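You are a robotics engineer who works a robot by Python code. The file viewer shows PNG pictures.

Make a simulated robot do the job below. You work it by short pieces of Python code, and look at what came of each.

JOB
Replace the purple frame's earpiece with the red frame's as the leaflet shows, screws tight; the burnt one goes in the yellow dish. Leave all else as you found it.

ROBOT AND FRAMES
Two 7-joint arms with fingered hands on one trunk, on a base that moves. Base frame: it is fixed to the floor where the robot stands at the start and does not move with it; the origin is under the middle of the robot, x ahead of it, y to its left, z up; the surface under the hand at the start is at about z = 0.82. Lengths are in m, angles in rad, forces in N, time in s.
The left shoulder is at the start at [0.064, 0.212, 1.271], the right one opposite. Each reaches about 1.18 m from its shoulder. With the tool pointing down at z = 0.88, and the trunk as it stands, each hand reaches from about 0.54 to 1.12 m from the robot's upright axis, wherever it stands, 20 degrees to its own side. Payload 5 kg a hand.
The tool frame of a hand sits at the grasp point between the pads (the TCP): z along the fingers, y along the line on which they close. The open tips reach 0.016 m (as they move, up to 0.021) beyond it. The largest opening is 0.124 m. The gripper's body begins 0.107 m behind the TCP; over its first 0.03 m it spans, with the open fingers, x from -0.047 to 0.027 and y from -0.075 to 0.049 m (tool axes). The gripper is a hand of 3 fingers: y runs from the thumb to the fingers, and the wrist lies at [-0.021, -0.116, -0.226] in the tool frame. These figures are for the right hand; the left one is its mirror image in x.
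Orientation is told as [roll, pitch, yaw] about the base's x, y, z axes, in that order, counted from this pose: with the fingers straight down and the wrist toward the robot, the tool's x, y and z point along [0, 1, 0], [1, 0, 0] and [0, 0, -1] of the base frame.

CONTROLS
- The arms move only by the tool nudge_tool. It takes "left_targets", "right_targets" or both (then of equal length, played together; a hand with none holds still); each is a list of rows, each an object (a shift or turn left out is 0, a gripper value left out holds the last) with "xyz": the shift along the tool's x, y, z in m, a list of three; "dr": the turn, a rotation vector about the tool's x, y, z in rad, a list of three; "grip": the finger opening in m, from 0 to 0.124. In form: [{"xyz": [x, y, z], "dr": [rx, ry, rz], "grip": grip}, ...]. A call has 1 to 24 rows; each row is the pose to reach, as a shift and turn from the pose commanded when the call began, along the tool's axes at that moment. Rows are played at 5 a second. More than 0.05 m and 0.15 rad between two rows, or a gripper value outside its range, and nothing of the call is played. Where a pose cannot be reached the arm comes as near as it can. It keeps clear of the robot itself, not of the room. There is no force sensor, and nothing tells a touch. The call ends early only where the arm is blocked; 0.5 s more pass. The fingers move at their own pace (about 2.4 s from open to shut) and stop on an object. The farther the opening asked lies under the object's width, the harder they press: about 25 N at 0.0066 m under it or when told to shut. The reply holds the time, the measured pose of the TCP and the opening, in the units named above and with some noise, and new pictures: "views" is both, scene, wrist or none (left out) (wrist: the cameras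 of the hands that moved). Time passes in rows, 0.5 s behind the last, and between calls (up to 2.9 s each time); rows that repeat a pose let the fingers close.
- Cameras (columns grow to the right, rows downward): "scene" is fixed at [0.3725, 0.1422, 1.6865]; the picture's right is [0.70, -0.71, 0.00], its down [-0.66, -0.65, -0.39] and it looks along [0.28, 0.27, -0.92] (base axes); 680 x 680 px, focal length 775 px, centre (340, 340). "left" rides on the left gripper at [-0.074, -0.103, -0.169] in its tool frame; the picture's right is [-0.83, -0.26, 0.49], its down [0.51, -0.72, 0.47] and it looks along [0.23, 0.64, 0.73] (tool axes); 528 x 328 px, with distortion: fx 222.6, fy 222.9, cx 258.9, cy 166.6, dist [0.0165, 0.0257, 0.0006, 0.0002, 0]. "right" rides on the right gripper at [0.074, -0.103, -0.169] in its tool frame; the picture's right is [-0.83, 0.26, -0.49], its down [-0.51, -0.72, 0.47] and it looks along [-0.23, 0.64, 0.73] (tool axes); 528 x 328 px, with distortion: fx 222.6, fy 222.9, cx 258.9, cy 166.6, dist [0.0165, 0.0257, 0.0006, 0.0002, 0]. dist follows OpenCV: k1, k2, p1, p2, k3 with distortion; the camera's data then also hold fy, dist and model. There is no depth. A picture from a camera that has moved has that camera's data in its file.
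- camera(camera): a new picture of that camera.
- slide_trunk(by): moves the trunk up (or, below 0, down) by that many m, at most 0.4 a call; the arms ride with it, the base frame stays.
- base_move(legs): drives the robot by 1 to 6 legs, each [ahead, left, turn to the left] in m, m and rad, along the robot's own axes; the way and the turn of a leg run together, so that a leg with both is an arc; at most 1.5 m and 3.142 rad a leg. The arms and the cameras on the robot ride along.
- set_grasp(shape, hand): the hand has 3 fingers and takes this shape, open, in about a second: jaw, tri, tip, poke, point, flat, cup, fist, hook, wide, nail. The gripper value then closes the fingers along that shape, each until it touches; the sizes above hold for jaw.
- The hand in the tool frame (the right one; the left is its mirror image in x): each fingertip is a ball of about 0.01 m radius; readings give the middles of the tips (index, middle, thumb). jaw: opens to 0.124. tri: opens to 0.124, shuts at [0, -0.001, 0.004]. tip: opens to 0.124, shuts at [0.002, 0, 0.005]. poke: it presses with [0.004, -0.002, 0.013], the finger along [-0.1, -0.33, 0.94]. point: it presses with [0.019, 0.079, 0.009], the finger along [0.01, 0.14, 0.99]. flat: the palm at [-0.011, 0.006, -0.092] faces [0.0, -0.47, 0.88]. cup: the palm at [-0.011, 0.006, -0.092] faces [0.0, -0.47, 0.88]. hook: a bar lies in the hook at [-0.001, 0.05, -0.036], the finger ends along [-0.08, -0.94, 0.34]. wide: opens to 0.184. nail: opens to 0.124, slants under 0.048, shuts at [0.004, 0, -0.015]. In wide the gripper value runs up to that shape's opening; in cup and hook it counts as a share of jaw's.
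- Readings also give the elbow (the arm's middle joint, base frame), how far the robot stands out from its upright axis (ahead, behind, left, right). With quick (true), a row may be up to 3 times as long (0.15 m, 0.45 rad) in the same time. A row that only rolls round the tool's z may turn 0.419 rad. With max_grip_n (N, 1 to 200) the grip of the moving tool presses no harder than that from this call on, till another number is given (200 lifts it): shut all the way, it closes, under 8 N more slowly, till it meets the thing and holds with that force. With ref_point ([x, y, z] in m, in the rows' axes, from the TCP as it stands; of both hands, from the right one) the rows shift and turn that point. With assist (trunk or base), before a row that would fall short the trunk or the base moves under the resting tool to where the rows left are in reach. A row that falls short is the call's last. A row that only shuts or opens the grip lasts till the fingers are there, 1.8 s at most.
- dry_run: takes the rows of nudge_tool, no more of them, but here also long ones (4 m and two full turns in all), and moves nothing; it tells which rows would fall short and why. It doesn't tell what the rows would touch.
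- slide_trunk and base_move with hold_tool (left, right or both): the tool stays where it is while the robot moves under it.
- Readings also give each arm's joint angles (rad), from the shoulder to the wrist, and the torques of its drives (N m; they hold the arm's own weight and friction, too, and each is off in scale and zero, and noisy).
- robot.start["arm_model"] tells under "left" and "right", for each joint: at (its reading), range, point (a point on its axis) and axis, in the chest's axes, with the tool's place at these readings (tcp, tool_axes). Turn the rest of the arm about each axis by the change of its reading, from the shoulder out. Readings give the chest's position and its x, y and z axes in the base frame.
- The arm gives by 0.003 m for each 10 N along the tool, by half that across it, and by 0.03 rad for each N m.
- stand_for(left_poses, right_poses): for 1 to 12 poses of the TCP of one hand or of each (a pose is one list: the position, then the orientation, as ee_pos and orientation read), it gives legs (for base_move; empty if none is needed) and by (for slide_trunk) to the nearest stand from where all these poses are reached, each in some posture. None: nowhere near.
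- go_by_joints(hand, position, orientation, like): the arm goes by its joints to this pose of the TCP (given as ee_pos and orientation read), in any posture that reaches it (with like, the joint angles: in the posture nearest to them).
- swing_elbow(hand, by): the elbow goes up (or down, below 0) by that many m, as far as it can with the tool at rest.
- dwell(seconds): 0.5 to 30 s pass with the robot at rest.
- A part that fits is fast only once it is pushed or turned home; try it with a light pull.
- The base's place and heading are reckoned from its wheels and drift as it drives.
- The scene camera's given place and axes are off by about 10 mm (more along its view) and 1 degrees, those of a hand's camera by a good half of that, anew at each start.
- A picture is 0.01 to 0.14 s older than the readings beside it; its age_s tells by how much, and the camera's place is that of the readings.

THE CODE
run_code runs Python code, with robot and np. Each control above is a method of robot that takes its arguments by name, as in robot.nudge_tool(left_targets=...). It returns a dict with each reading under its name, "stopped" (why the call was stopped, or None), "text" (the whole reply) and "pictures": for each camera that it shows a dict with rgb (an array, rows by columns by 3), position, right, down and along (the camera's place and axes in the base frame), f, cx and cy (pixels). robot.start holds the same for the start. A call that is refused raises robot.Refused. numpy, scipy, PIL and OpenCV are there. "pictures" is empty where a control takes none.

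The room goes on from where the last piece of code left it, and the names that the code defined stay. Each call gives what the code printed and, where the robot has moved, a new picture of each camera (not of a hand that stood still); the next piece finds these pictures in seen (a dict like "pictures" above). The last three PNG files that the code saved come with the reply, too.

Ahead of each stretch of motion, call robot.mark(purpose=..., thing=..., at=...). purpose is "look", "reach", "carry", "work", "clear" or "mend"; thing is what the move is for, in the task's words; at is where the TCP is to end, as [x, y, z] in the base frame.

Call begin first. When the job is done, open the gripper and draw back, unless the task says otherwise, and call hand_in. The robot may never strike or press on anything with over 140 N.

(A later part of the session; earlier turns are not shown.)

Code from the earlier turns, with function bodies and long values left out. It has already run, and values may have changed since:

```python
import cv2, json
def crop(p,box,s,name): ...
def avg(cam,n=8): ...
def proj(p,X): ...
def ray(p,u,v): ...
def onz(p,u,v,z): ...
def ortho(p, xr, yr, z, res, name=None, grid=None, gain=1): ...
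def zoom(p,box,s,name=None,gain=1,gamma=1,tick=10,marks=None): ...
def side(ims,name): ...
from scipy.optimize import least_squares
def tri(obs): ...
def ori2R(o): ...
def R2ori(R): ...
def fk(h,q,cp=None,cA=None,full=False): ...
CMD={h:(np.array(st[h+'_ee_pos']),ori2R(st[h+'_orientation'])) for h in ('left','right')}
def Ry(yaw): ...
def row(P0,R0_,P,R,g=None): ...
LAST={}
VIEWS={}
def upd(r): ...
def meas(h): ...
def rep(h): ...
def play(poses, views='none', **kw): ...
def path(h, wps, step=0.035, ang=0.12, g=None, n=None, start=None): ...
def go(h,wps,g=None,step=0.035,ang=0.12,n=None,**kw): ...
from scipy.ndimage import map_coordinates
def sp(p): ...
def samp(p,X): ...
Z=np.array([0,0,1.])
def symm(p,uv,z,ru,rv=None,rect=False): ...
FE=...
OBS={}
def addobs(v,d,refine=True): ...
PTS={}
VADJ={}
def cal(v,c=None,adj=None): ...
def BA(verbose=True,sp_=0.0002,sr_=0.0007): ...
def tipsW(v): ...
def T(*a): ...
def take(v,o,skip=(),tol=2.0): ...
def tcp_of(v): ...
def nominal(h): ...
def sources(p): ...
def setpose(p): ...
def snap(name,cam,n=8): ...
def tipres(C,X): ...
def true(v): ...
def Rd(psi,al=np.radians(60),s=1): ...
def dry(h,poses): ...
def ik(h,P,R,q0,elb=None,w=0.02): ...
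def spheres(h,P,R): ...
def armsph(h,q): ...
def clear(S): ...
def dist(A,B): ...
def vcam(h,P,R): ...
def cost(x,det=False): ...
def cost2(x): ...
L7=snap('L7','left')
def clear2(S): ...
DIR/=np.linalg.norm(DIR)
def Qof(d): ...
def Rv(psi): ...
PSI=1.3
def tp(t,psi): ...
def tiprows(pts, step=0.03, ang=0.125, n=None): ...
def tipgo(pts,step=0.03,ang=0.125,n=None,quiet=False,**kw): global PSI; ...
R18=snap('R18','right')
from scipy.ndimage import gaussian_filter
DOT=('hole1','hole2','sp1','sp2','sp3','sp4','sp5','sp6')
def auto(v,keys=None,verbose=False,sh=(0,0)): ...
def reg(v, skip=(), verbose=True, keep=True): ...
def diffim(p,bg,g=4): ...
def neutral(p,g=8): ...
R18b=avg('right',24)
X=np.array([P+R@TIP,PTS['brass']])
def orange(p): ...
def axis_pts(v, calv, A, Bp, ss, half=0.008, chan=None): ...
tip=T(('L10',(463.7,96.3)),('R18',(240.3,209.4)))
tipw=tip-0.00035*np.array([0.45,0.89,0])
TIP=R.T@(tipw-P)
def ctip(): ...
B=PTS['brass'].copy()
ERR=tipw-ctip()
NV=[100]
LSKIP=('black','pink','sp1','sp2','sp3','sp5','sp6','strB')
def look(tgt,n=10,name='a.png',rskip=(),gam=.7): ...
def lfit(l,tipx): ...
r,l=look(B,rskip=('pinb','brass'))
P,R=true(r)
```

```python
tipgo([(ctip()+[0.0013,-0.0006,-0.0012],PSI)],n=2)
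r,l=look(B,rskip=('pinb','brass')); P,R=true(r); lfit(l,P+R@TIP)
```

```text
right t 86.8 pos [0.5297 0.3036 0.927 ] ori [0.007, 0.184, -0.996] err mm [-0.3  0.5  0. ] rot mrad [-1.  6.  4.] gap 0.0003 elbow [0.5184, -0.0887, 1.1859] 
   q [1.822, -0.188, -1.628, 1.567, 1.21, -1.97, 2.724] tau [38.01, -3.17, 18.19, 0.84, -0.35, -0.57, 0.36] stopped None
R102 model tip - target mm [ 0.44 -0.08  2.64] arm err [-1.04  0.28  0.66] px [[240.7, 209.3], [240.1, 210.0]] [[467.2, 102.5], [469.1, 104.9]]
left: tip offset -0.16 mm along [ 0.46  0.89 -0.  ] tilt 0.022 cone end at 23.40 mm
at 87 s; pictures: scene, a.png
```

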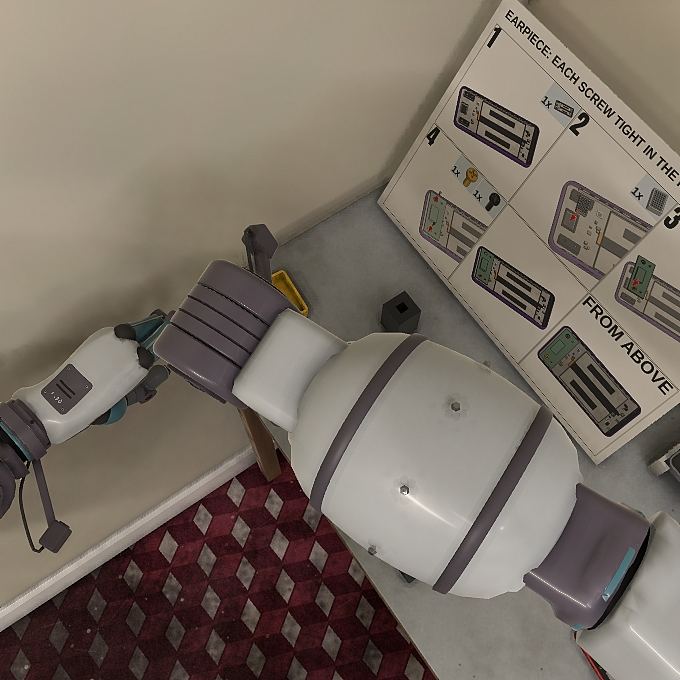

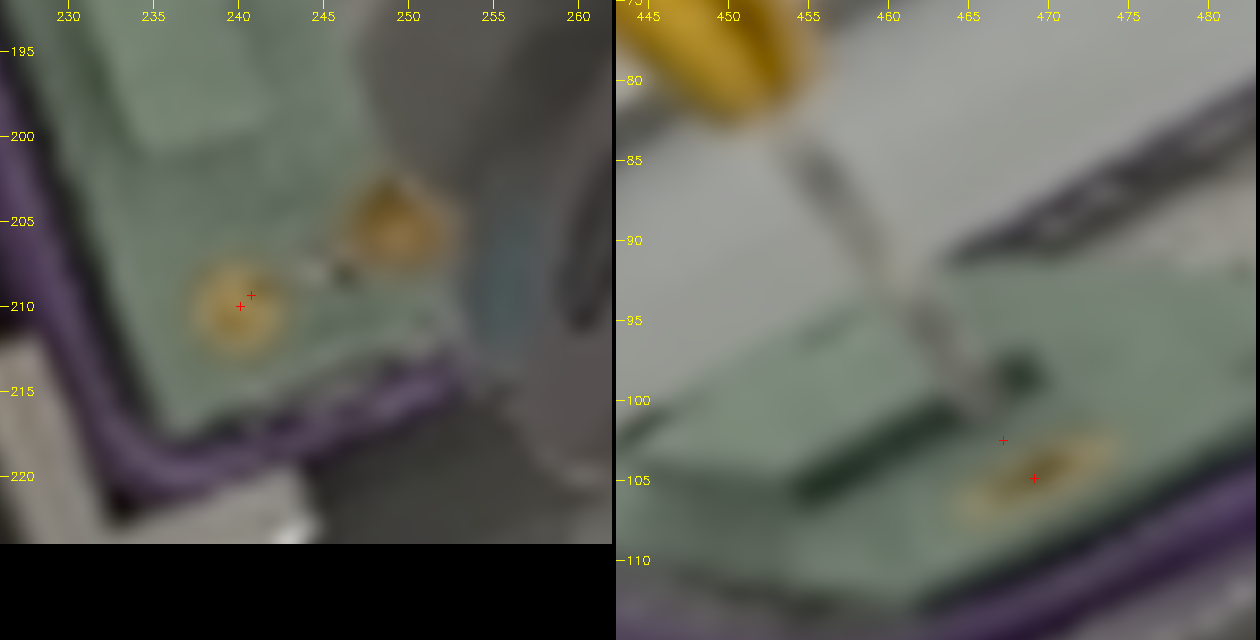

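```python
robot.mark(purpose='work',thing='brass screw',at=(CMD['right'][0]-[0,0,0.0036]).tolist())
tipgo([(ctip()+[-0.0001,0,-0.0036],PSI)],n=4)
r,l=look(B,rskip=('pinb','brass')); P,R=true(r); lfit(l,P+R@TIP); print(LAST['right_fingertips'])
```

```text
right t 87.9 pos [0.5306 0.3033 0.9245] ori [0.008, 0.182, -0.996] err mm [0.7 0.2 1.1] rot mrad [-2.  4.  4.] gap 0.0003 elbow [0.5192, -0.0851, 1.1876] 
   q [1.817, -0.187, -1.63, 1.567, 1.206, -1.97, 2.726] tau [37.05, -3.38, 17.14, 0.32, -0.23, -0.32, 0.08] stopped None
R103 model tip - target mm [ 0.06 -0.84 -0.14] arm err [-1.32 -0.48  1.48] px [[240.7, 209.3], [240.3, 209.7]] [[470.1, 104.5], [468.9, 105.0]]
left: tip offset -0.42 mm along [ 0.46  0.89 -0.  ] tilt 0.024 cone end at 24.10 mm
[[0.0129, 0.0057, 0.0032], [-0.0128, 0.0016, 0.003], [0.0015, -0.0014, 0.0008]]
at 88 s; pictures: scene, a.png
```

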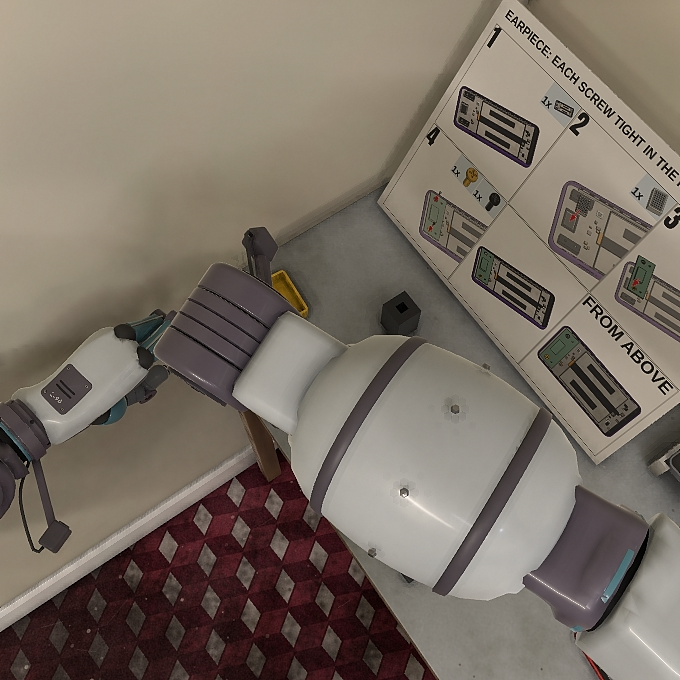

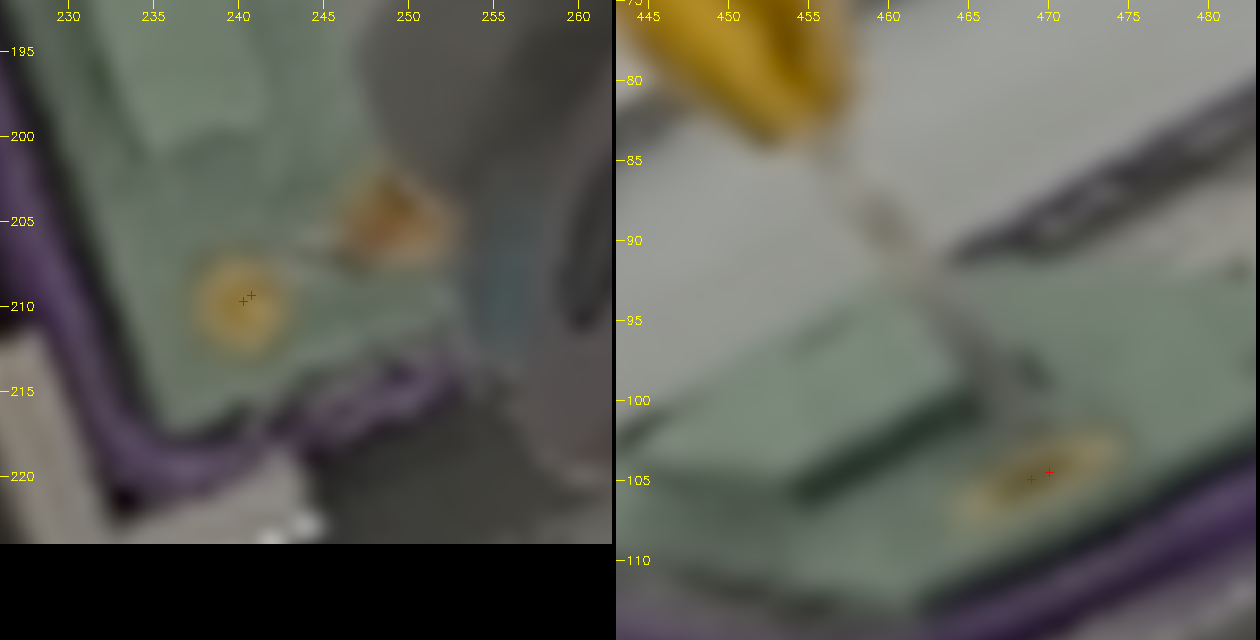

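```python
def state(tgt,rskip=('pinb','brass'),name='a.png',n=10):
    r,l=look(tgt,n=n,rskip=rskip,name=name); P,R=true(r); t=P+R@TIP; c,nn,se=lfit(l,t)
    print('  => seen tip: across left view %.2f mm, height %.2f mm'%(((t-tgt)@nn+c[1])*1000,(t[2]-tgt[2]+se-0.0233)*1000)); return r,l
tipgo([(ctip()+0.001*np.array([0.3,0.95,0]),PSI)],n=2)
state(B)
```

```text
right t 88.5 pos [0.5291 0.3045 0.9246] ori [0.008, 0.182, -0.996] err mm [-1.1  0.4  1.2] rot mrad [-2.  4.  4.] gap 0.0003 elbow [0.5178, -0.0856, 1.1872] 
   q [1.817, -0.19, -1.63, 1.564, 1.206, -1.97, 2.724] tau [35.66, -3.59, 17.23, 1.34, -0.1, -0.53, 0.17] stopped None
R104 model tip - target mm [ 0.46 -0.46 -0.28] arm err [-1.23 -1.05  1.34] px [[240.7, 209.3], [240.7, 209.8]] [[469.2, 105.0], [468.9, 105.0]]
left: tip offset -0.90 mm along [ 0.46  0.89 -0.  ] tilt 0.033 cone end at 24.20 mm
  => seen tip: across left view -1.10 mm, height 0.62 mm
at 89 s; pictures: scene, a.png
```

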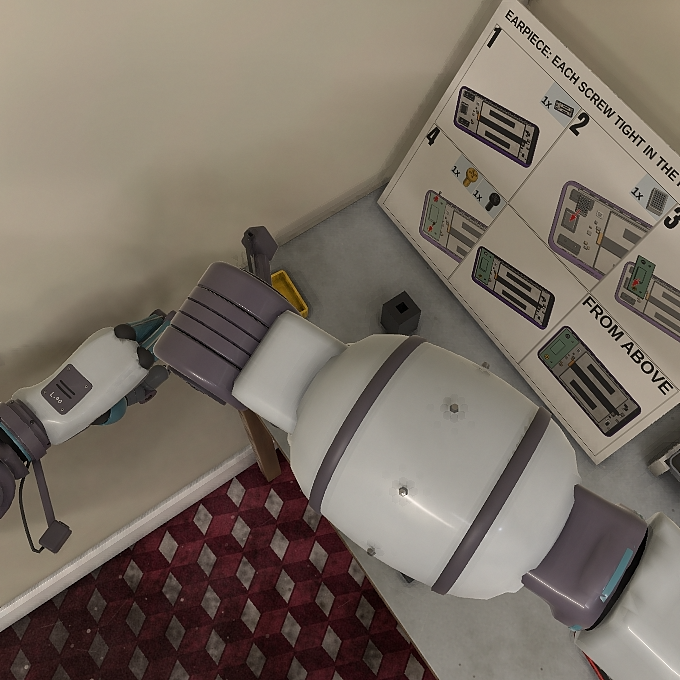

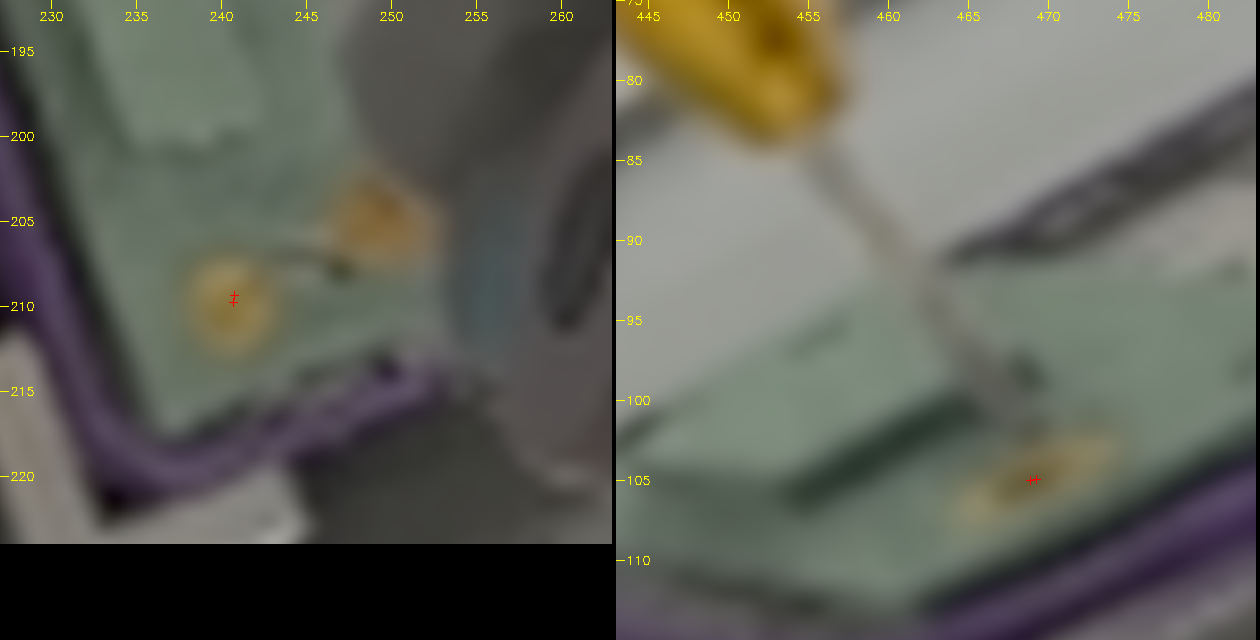

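```python
robot.mark(purpose='work',thing='brass screw',at=tp(ctip(),0.6)[0].tolist())
tipgo([(ctip()+[-0.0005,0,0],0.6)])
state(B); print(LAST['right_fingertips'])
```

```text
right t 92.0 pos [0.5233 0.2879 0.9247] ori [0.015, 0.18, 0.601] err mm [-1.  -0.   1.3] rot mrad [ 3. -0. -1.] gap 0.0003 elbow [0.5413, -0.2089, 1.2086] 
   q [1.88, 0.07, -1.689, 1.852, 0.981, -1.314, 1.276] tau [38.34, -0.66, 19.8, 0.66, -0.46, 0.8, 0.2] stopped None
R105 model tip - target mm [ 0.13  0.57 -1.24] arm err [-1.06 -0.02  0.38] px [[240.7, 209.3], [241.2, 209.6]] [[468.4, 106.9], [468.5, 105.4]]
left: tip offset 0.61 mm along [ 0.46  0.89 -0.  ] tilt 0.007 cone end at 24.30 mm
  => seen tip: across left view 1.18 mm, height -0.24 mm
[[0.0129, 0.0057, 0.0032], [-0.0126, 0.0007, 0.0006], [0.0015, -0.0014, 0.0008]]
at 92 s; pictures: scene, right, a.png
```

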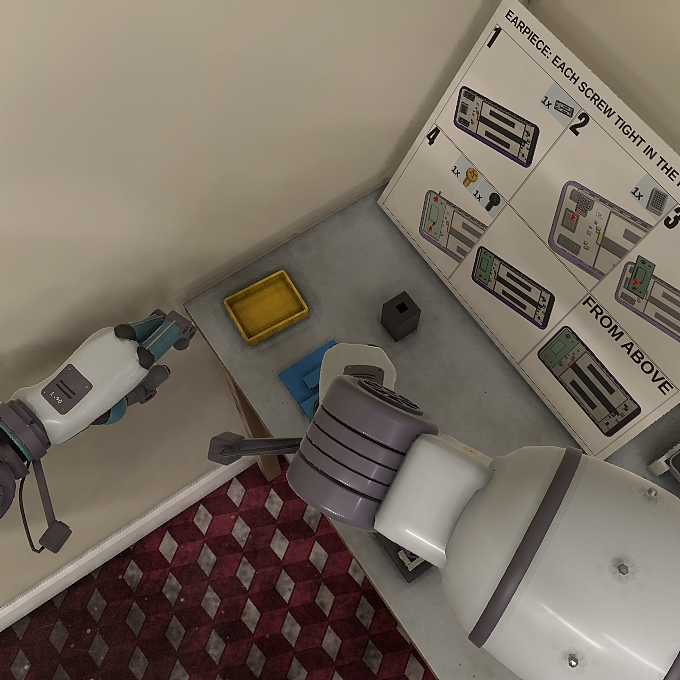

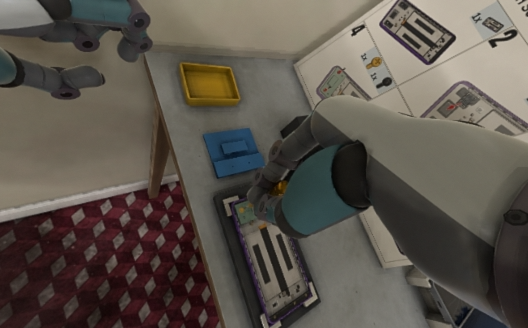

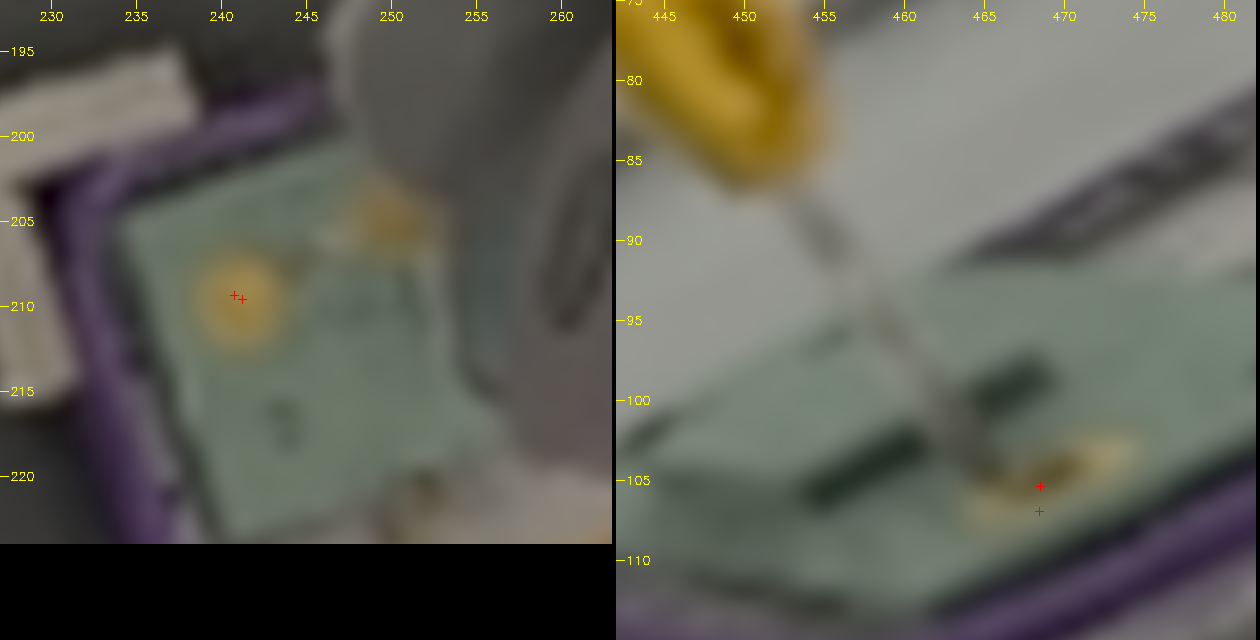

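```python
robot.mark(purpose='mend',thing='brass screw',at=(CMD['right'][0]+[0,0,0.005]).tolist())
tipgo([(ctip()+[0,0,0.0055],PSI)],n=3)
r,l=state(B,rskip=(),n=16); print(LAST['right_fingertips'])
def align(p,bg,box=(410,100,525,150)):
    x0,y0,x1,y1=box; g=lambda a:np.ascontiguousarray(a['fl'].mean(2),np.float32)
    m=np.zeros(g(p).shape,np.uint8); m[y0:y1,x0:x1]=1; m[60:112,440:480]=0; m[135:192,345:420]=1
    W=np.eye(2,3,dtype=np.float32); _,W=cv2.findTransformECC(g(p),g(bg),W,cv2.MOTION_TRANSLATION,(3,100,1e-6),m,1)
    q=dict(bg); q['fl']=cv2.warpAffine(bg['fl'],W,(528,328),flags=cv2.INTER_LANCZOS4|cv2.WARP_INVERSE_MAP); return q,-W[:,2]
ims=[]
for v in ('L102','L104','L105',l):
    bg,sh=align(VIEWS[v],L7); print(v,sh,proj(cal('L7'),B)+sh,proj(cal(v),B))
    ims.append(zoom(diffim(VIEWS[v],bg,3),(450,82,480,112),11,marks=[proj(cal('L7'),B+[0,0,z])+sh for z in(0,0.005,0.01,0.015)],tick=5))
side(ims,'b.png')
side([zoom(VIEWS[v],(455,95,482,112),16,gamma=.8,tick=5) for v in('L7','L105',l)],'c.png')
```

```text
right t 92.9 pos [0.5229 0.2876 0.9284] ori [0.014, 0.182, 0.6] err mm [-1.4 -0.3 -0.5] rot mrad [ 1.  1. -1.] gap 0.0003 elbow [0.5371, -0.2115, 1.2132] 
   q [1.885, 0.072, -1.681, 1.854, 0.99, -1.321, 1.276] tau [39.72, -0.85, 20.22, 1.23, -0.58, 0.62, 0.17] stopped None
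R106 model tip - target mm [0.39 0.68 4.86] arm err [-0.8   0.09  0.98] px [[240.7, 209.3], [239.4, 210.5]] [[464.7, 101.2], [468.9, 105.1]]
left: tip offset 1.30 mm along [ 0.46  0.89 -0.  ] tilt -0.002 cone end at 23.40 mm
  => seen tip: across left view 2.08 mm, height 4.96 mm
[[0.0129, 0.0057, 0.0032], [-0.0126, 0.0007, 0.0006], [0.0015, -0.0014, 0.0008]]
L102 [-0.4734  0.3283] [469.2268 104.7109] [469.1061 104.8716]
L104 [-0.5174  0.3392] [469.1829 104.7218] [468.8658 105.0195]
L105 [-0.6465  0.3874] [469.0538 104.7699] [468.495  105.3906]
L106 [-0.4387  0.3889] [469.2615 104.7715] [468.8931 105.0606]
at 93 s; pictures: scene, right, a.png, b.png, c.png
```

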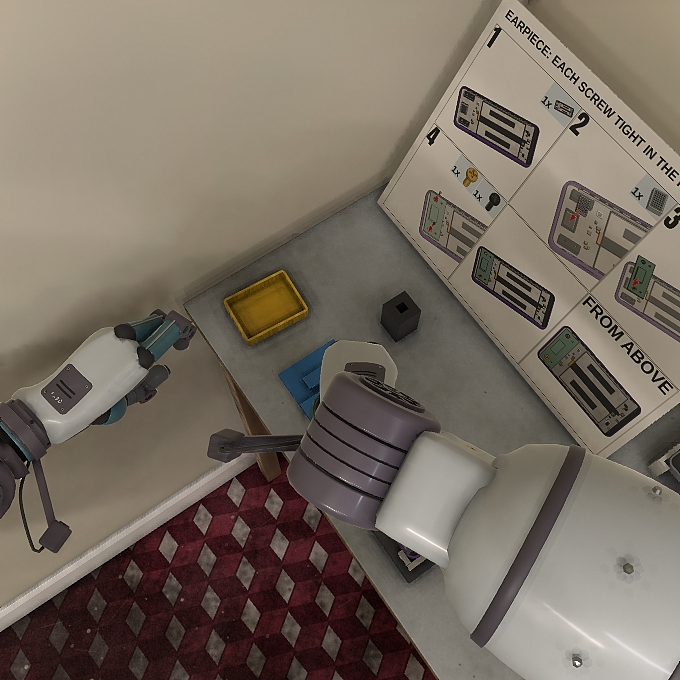

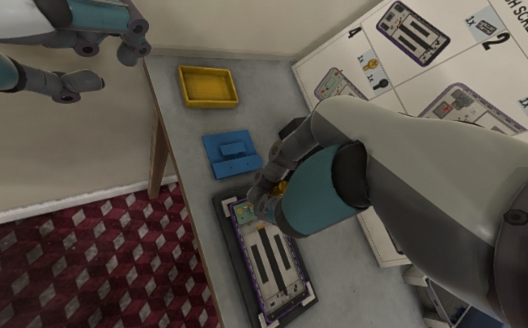

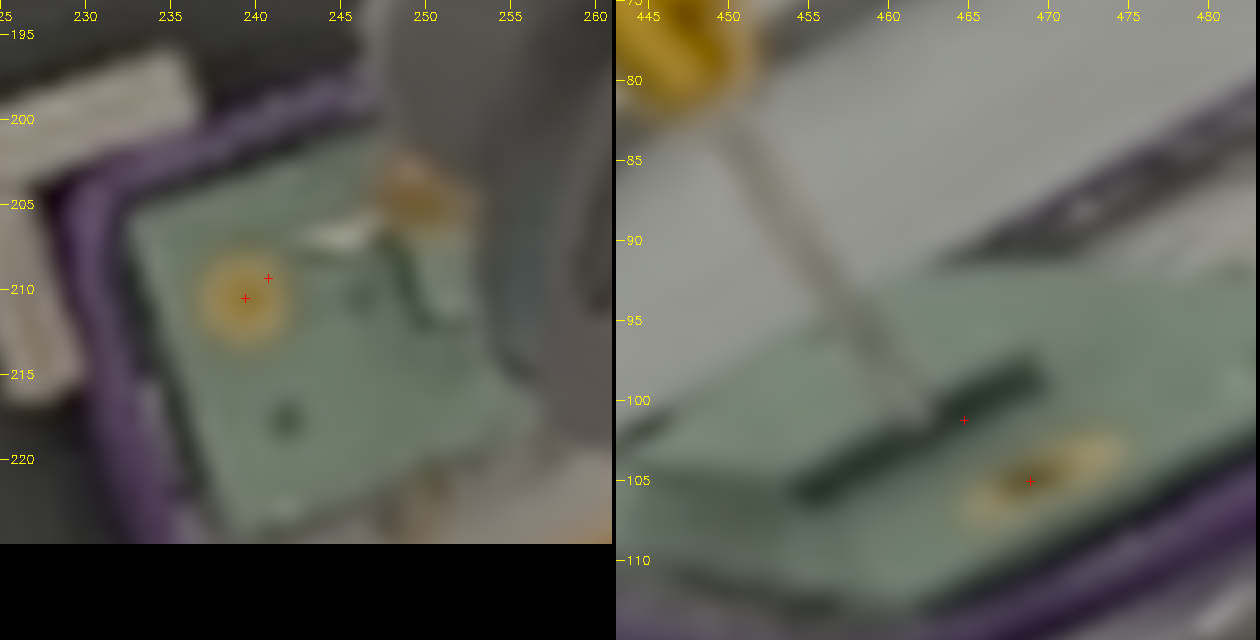

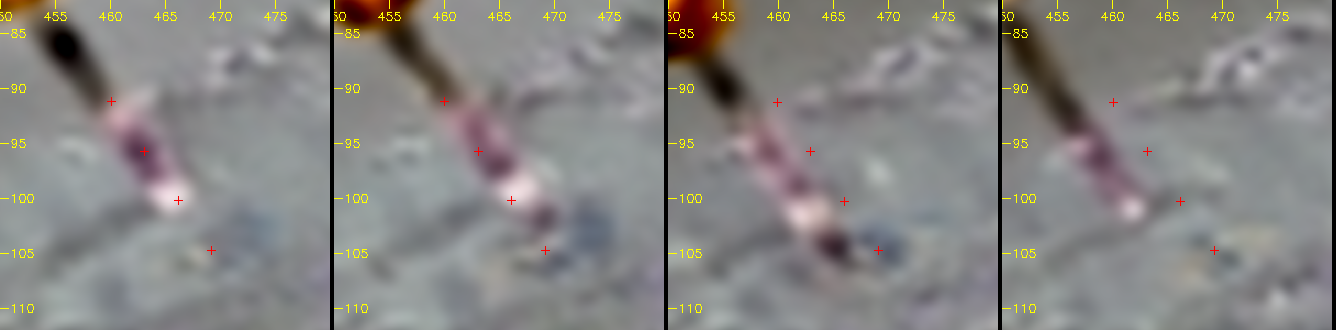

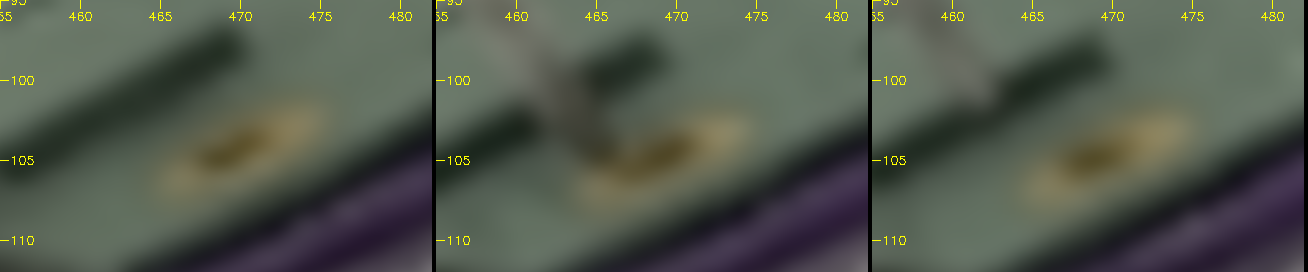

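```python
LREF=cal('L7')
def lcam(v):
    bg,sh=align(VIEWS[v],L7); q=dict(LREF); q['cx']=LREF['cx']+sh[0]; q['cy']=LREF['cy']+sh[1]; q['fl']=VIEWS[v]['fl']; return q,bg
def lrod(v,t,show=False):
    # lateral offset of the rod (at the tip) and its tilt as the left camera sees them, and the height of the cone's end
    q,bg=lcam(v); p=VIEWS[v]; n=np.cross(Z,t-q['position']); n/=np.linalg.norm(n)
    D=diffim(p,bg,1)['fl']-128; o=orange(p); tt=np.linspace(-0.008,0.008,161); pts=[]
    def prof(im,s,c=0): uv=proj(q,t+s*Z+np.outer(tt+c,n)); return map_coordinates(im,[uv[:,1],uv[:,0]],order=1,mode='nearest')
    for s in np.arange(0.026,0.060,0.001):
        val=prof(o,s); lo=max(val[:8].mean(),val[-8:].mean()); hi=np.percentile(val,75)
        w=np.clip((val-lo)/(hi-lo+1e-9),0.25,0.6)-0.25
        if hi-lo>0.4: pts.append((s,(w*tt).sum()/w.sum()))
    pts=np.array(pts); c=least_squares(lambda c:(np.polyval(c,pts[:,0])-pts[:,1])*1e4,[0,0],loss='soft_l1',f_scale=0.7).x
    s=np.arange(0.012,0.034,0.0001); uv=proj(q,t+np.outer(s,Z)+np.outer(np.polyval(c,s),n)); val=map_coordinates(o,[uv[:,1],uv[:,0]],order=1)
    se=s[np.argmax(val>0.5*(val[:20].mean()+val[-30:].mean()))]
    mag=np.sqrt((D**2).mean(2)+9*(D[...,1]-0.5*(D[...,0]+D[...,2]))**2); sh=[]
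    for s in np.arange(se-0.020,se-0.004,0.001):
        c0=np.polyval(c,s); val=prof(mag,s,c0); m=np.abs(tt)<0.003; w=np.clip(val/val[m].max(),0.35,0.8)[m]-0.35; sh.append((w*tt[m]).sum()/w.sum())
    return dict(n=n,off=c[1],tilt=c[0],cone=se,shaft=np.median(sh),shsd=np.std(sh),q=q,bg=bg)
tipgo([(ctip()+[0,-0.0005,0],-1.0)])
r,l=look(B,n=16,rskip=('pinb','brass'))
for i in range(101,108):
    P,R=true('R%d'%i); t=P+R@TIP; m=lrod('L%d'%i,t); nt=R.T@m['n']
    print(i,'model-B',np.round((t-B)*1000,2),'off %.2f shaft %+.2f (%.2f) tilt %.3f cone %.2f'%(m['off']*1e3,m['shaft']*1e3,m['shsd']*1e3,m['tilt'],m['cone']*1e3),'n in tool',nt.round(2))
side([zoom(VIEWS[v],(234,176,292,216),10,gamma=.7,tick=5) for v in('R102',r)],'b.png')
```

```text
right t 96.3 pos [0.5303 0.3043 0.9285] ori [0.015, 0.181, -0.997] err mm [ 0.6  0.7 -0.4] rot mrad [ 1. -2.  1.] gap 0.0003 elbow [0.5217, -0.0908, 1.1799] 
   q [1.817, -0.187, -1.62, 1.574, 1.197, -1.981, 2.73] tau [38.26, -4.47, 18.86, 1.72, -0.27, -0.53, 0.26] stopped None
R107 model tip - target mm [1.09 0.41 4.32] arm err [-0.1   0.32  0.44] px [[240.7, 209.3], [240.2, 210.4]] [[464.7, 101.8], [468.8, 105.3]]
101 model-B [-1.29  0.6   3.28] off -0.10 shaft -0.06 (0.21) tilt 0.024 cone 23.50 n in tool [ 0.87 -0.48  0.1 ]
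102 model-B [ 0.44 -0.08  2.64] off -0.12 shaft +0.02 (0.30) tilt 0.024 cone 23.50 n in tool [ 0.87 -0.48  0.1 ]
103 model-B [ 0.06 -0.84 -0.14] off -0.19 shaft -0.03 (0.16) tilt 0.027 cone 24.10 n in tool [ 0.87 -0.48  0.09]
104 model-B [ 0.46 -0.46 -0.28] off -0.69 shaft +0.05 (0.18) tilt 0.035 cone 24.20 n in tool [ 0.87 -0.48  0.09]
105 model-B [ 0.13  0.57 -1.24] off 1.06 shaft +0.26 (0.20) tilt 0.008 cone 24.00 n in tool [ 0.47  0.87 -0.15]
106 model-B [0.39 0.68 4.86] off 1.58 shaft +0.13 (0.06) tilt -0.001 cone 23.40 n in tool [ 0.47  0.87 -0.15]
107 model-B [1.09 0.41 4.32] off -1.82 shaft +0.04 (0.30) tilt 0.036 cone 23.80 n in tool [ 0.87 -0.49  0.1 ]
at 96 s; pictures: scene, right, a.png, b.png
```

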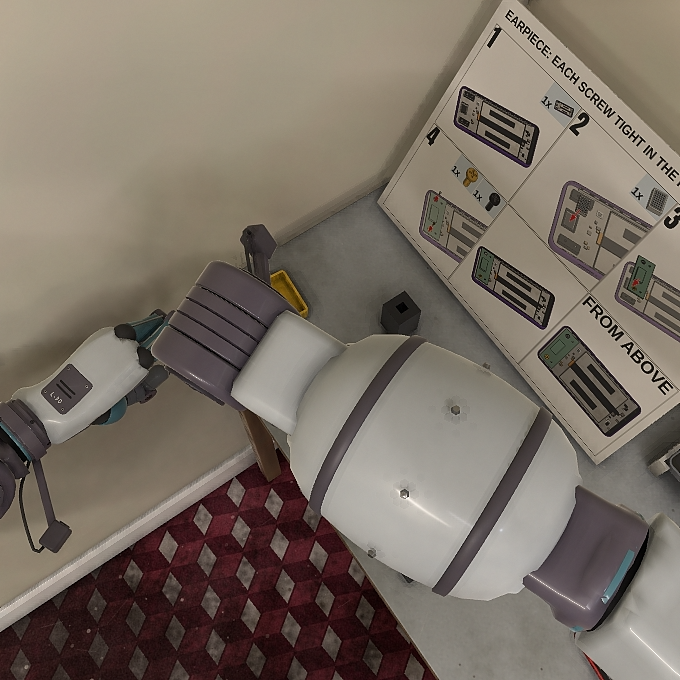

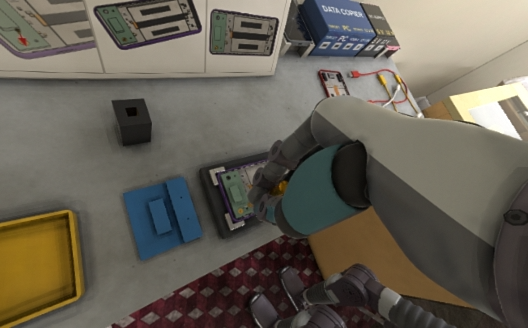

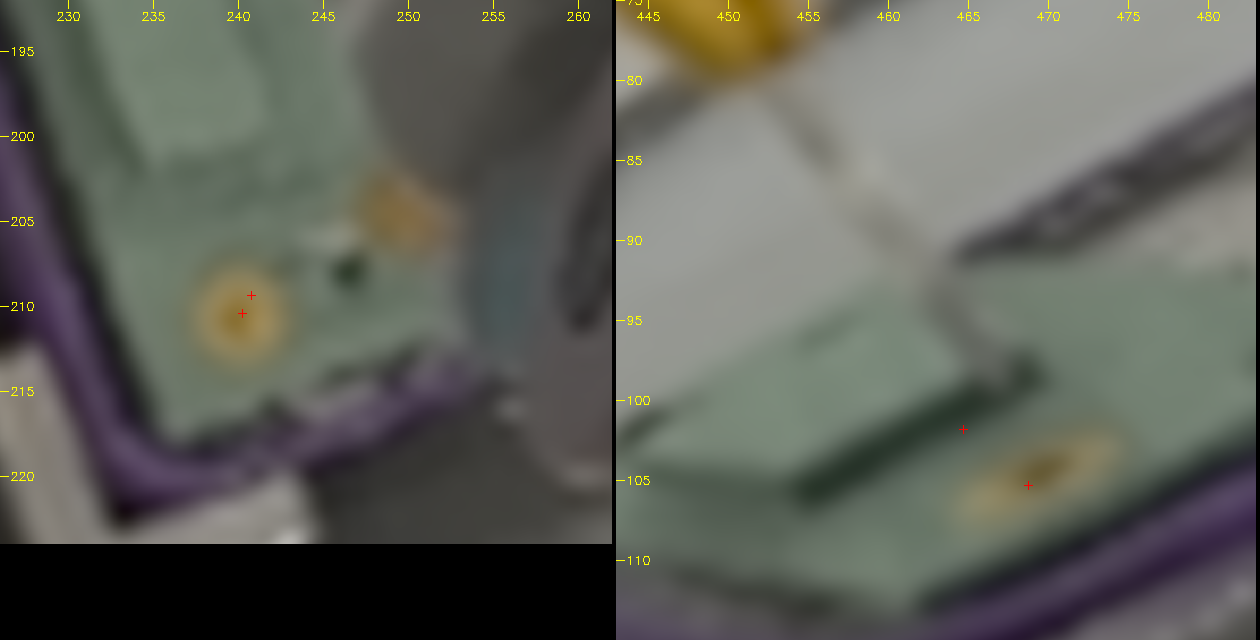

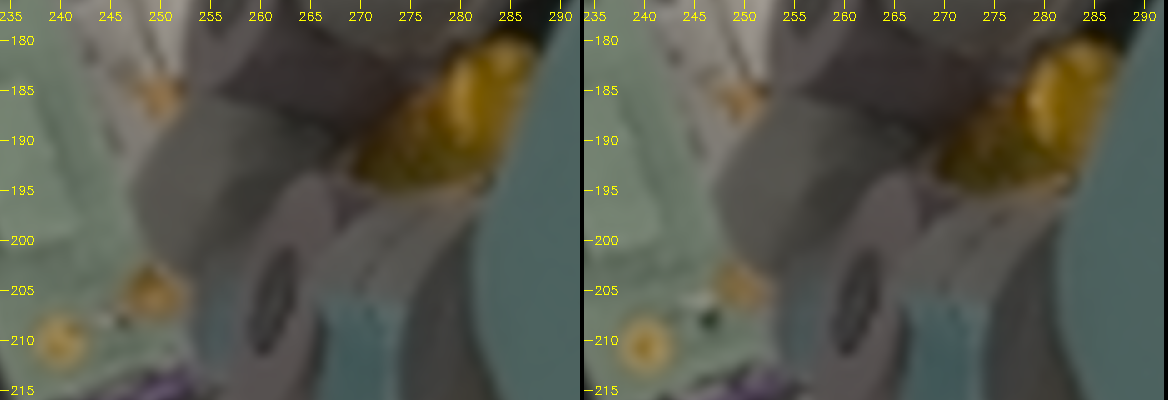

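```python
CONE=0.0234
def fitrod(idx,prior=(0.003,0.003)):
    global TIP,DIR
    A=[];b=[];bt=[];hz=[]
    e1=np.cross([0,1,0],DIR); e1/=np.linalg.norm(e1); e2=np.cross(DIR,e1)
    for i in idx:
        P,R=true('R%d'%i); t=P+R@TIP; m=lrod('L%d'%i,t); nt=R.T@m['n']; A.append([nt@e1,nt@e2]); b.append(m['off']+0.5*m['shaft']); bt.append(m['tilt']+nt@DIR); hz.append((m['cone'],R.T@np.cross(m['n'],Z)))
    A=np.array(A); W=np.diag(0.00015/np.array(prior))
    x=np.linalg.lstsq(np.vstack([A,W]),np.r_[b,0,0],rcond=None)[0]; y=np.linalg.lstsq(np.vstack([A,W]),np.r_[bt,0,0],rcond=None)[0]
    d=x[0]*e1+x[1]*e2; h=np.mean([c-CONE-0.3*(w@d) for c,w in hz])
    TIP=TIP+d-h*DIR; DIR=DIR-y[0]*e1-y[1]*e2; DIR/=np.linalg.norm(DIR)
    print('tip shift',np.round(x*1e3,2),'up %.2f'%(h*1e3),'tilt',y.round(3),'TIP',TIP,'DIR',DIR,'res',np.round((A@x-b)*1e3,2))
fitrod([106,107])
def look2(tgt,n=10,rskip=('pinb','brass'),name='a.png'):
    r,l=look(tgt,n=n,rskip=rskip,name=name); P,R=true(r); t=P+R@TIP; m=lrod(l,t); off=m['off']+0.5*m['shaft']; e=t-tgt+off*m['n']; e[2]+=m['cone']-CONE
    print('  left: off %.2f tilt %.3f cone %+.2f => tip-target'%(off*1e3,m['tilt'],(m['cone']-CONE)*1e3),np.round(e*1e3,2)); return e,t-tgt,m
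P,R=true('R107'); e=P+R@TIP-B; print(e)
robot.mark(purpose='reach',thing='brass screw',at=tp(B,PSI)[0].tolist())
tipgo([(ctip()-e+[0,0,0.0022],PSI)],n=4)
e,em,m=look2(B)
```

```text
tip shift [-0.78  2.28] up -0.30 tilt [ 0.033 -0.018] TIP [-0.0033  0.029   0.0802] DIR [-0.0456  0.1976  0.9792] res [-0.  0.]
[ 0.0017 -0.0019  0.004 ]
right t 97.4 pos [0.5271 0.3042 0.9275] ori [0.045, 0.197, -0.993] err mm [0.6 1.4 0.2] rot mrad [-2.  0.  3.] gap 0.0003 elbow [0.5162, -0.0925, 1.1834] 
   q [1.81, -0.173, -1.625, 1.604, 1.183, -1.958, 2.758] tau [37.61, -3.96, 18.93, 0.75, -0.32, -0.65, 0.4] stopped None
R108 model tip - target mm [-0.37 -0.42  2.16] arm err [-0.46 -0.1   0.4 ] px [[241.8, 208.1], [240.9, 208.3]] [[468.2, 102.4], [468.6, 104.7]]
  left: off -0.13 tilt 0.004 cone +0.40 => tip-target [-0.43 -0.53  2.56]
at 97 s; pictures: scene, right, a.png
```

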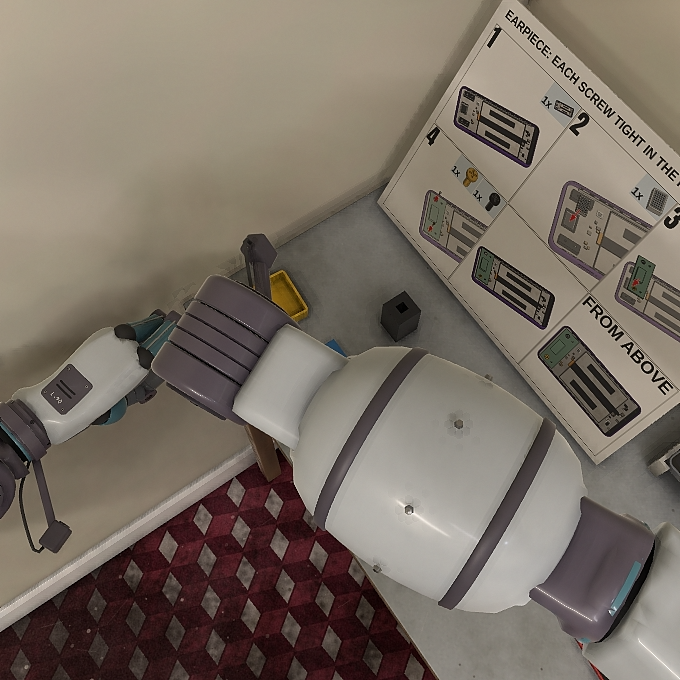

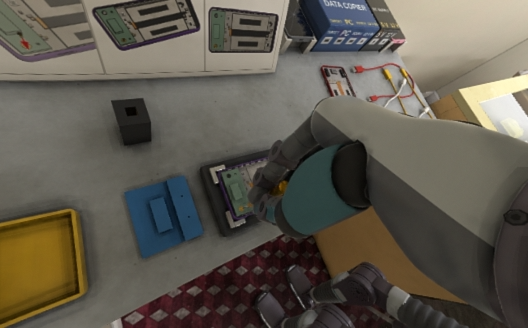

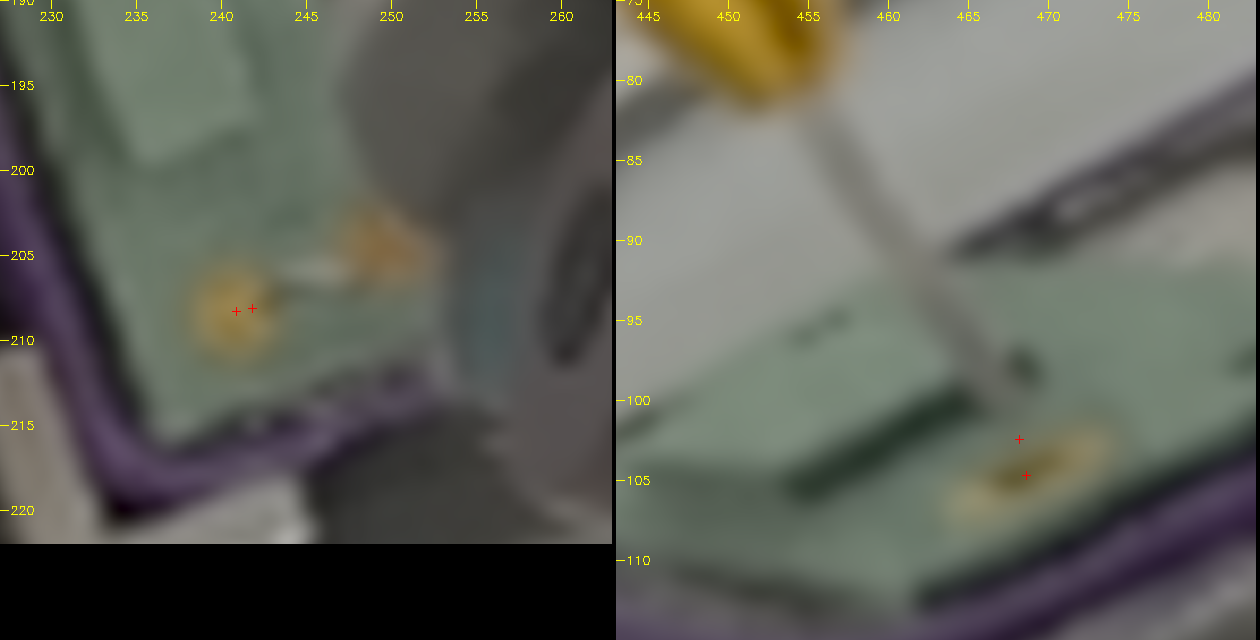

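```python
tipgo([(ctip()-e+[0,0,0.0013],PSI)],n=2,quiet=True)
e,em,m=look2(B)
```

```text
R109 model tip - target mm [-0.4  -0.16  1.11] arm err [-0.93 -0.37  0.61] px [[241.8, 208.1], [241.3, 208.1]] [[468.8, 103.7], [468.9, 104.9]]
  left: off -0.07 tilt 0.005 cone +0.60 => tip-target [-0.44 -0.22  1.71]
at 98 s; pictures: scene, a.png
```

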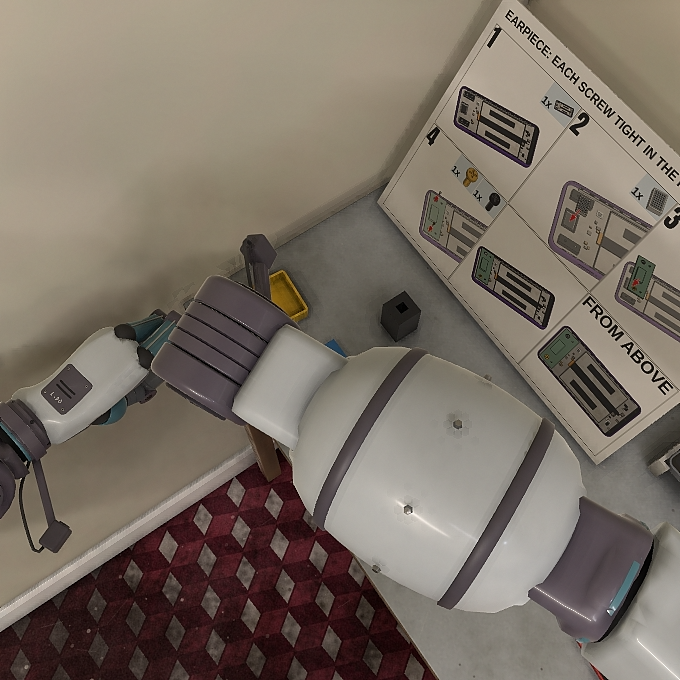

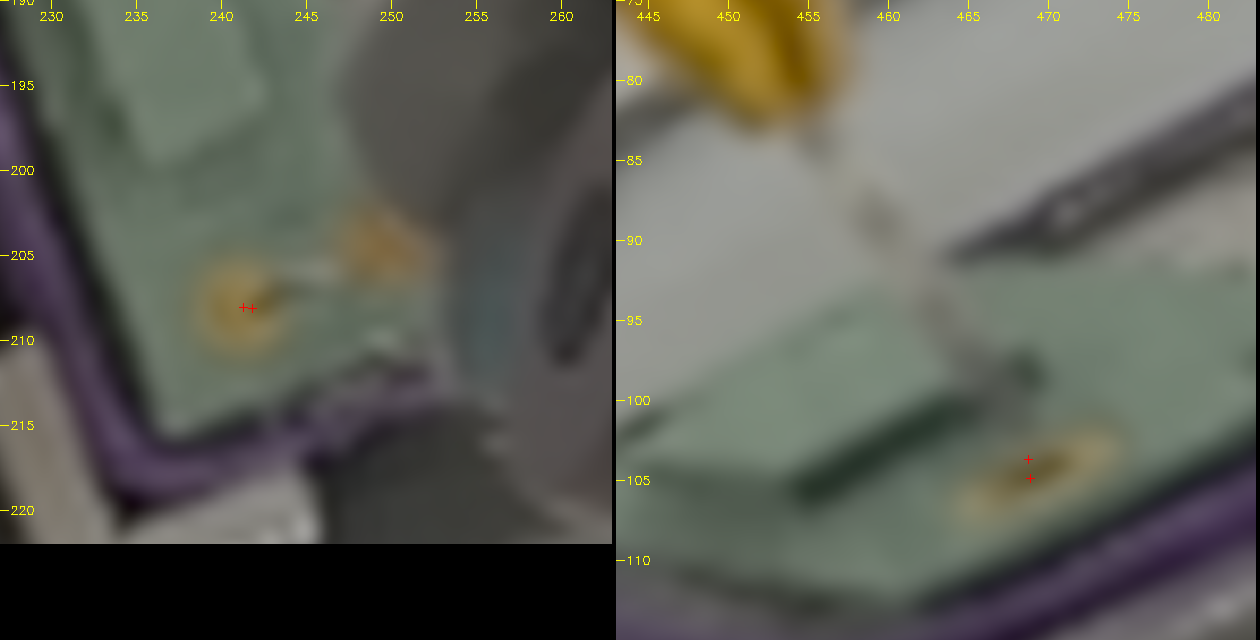

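```python
tipgo([(ctip()+[0.0005,0.0004,-0.0004],PSI),(ctip()+[0.0005,0.0004,-0.0016],PSI)],n=3,quiet=True)
e,em,m=look2(B)
```

```text
R110 model tip - target mm [ 0.19  0.7  -0.55] arm err [-0.84  0.09  0.55] px [[241.8, 208.1], [242.4, 207.9]] [[468.0, 106.1], [468.7, 105.1]]
  left: off -0.08 tilt 0.006 cone +1.00 => tip-target [0.15 0.63 0.45]
at 99 s; pictures: scene, a.png
```

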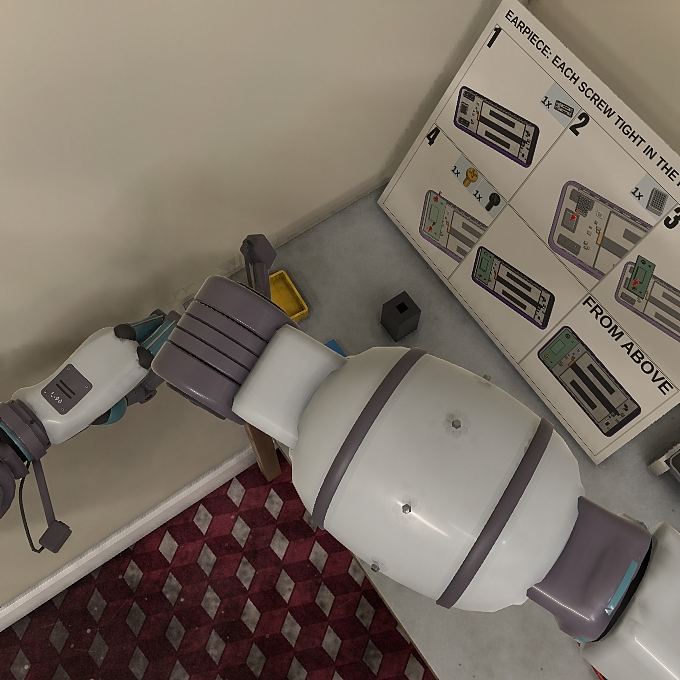

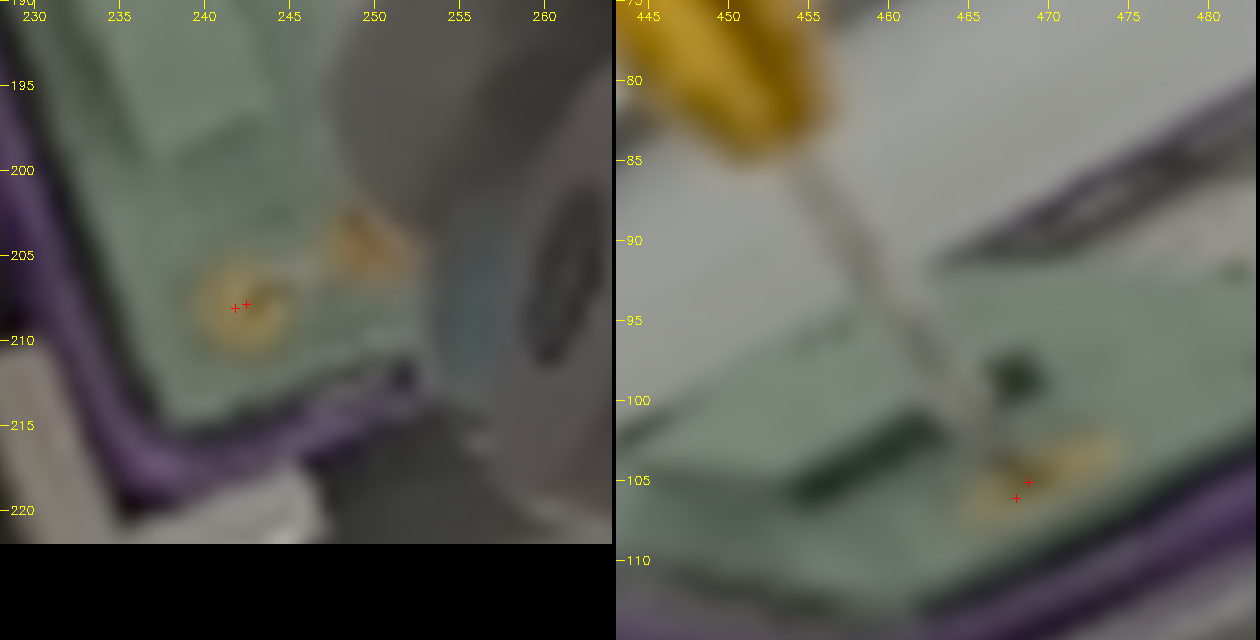

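```python
robot.mark(purpose='work',thing='brass screw',at=(CMD['right'][0]-[0,0,0.002]).tolist())
tipgo([(ctip()+[-0.0002,-0.0005,0],PSI),(ctip()+[-0.0002,-0.0005,-0.0022],PSI)],n=5)
e,em,m=look2(B); print(LAST['right_fingertips'])
```

```text
right t 99.9 pos [0.5264 0.3034 0.9243] ori [0.047, 0.197, -0.994] err mm [-0.9  0.2  2. ] rot mrad [-1. -1.  1.] gap 0.0003 elbow [0.521, -0.094, 1.1835] 
   q [1.805, -0.173, -1.63, 1.602, 1.178, -1.955, 2.758] tau [36.21, -3.05, 16.6, 1.5, -0.37, -0.42, 0.28] stopped None
R111 model tip - target mm [-0.02 -0.31 -1.09] arm err [-0.84 -0.42  2.21] px [[241.8, 208.1], [241.9, 208.1]] [[469.9, 105.9], [468.9, 105.1]]
  left: off 0.90 tilt -0.003 cone +1.20 => tip-target [0.4  0.48 0.11]
[[0.0129, 0.0057, 0.0032], [-0.0126, 0.0007, 0.0006], [0.0015, -0.0014, 0.0008]]
at 100 s; pictures: scene, a.png
```

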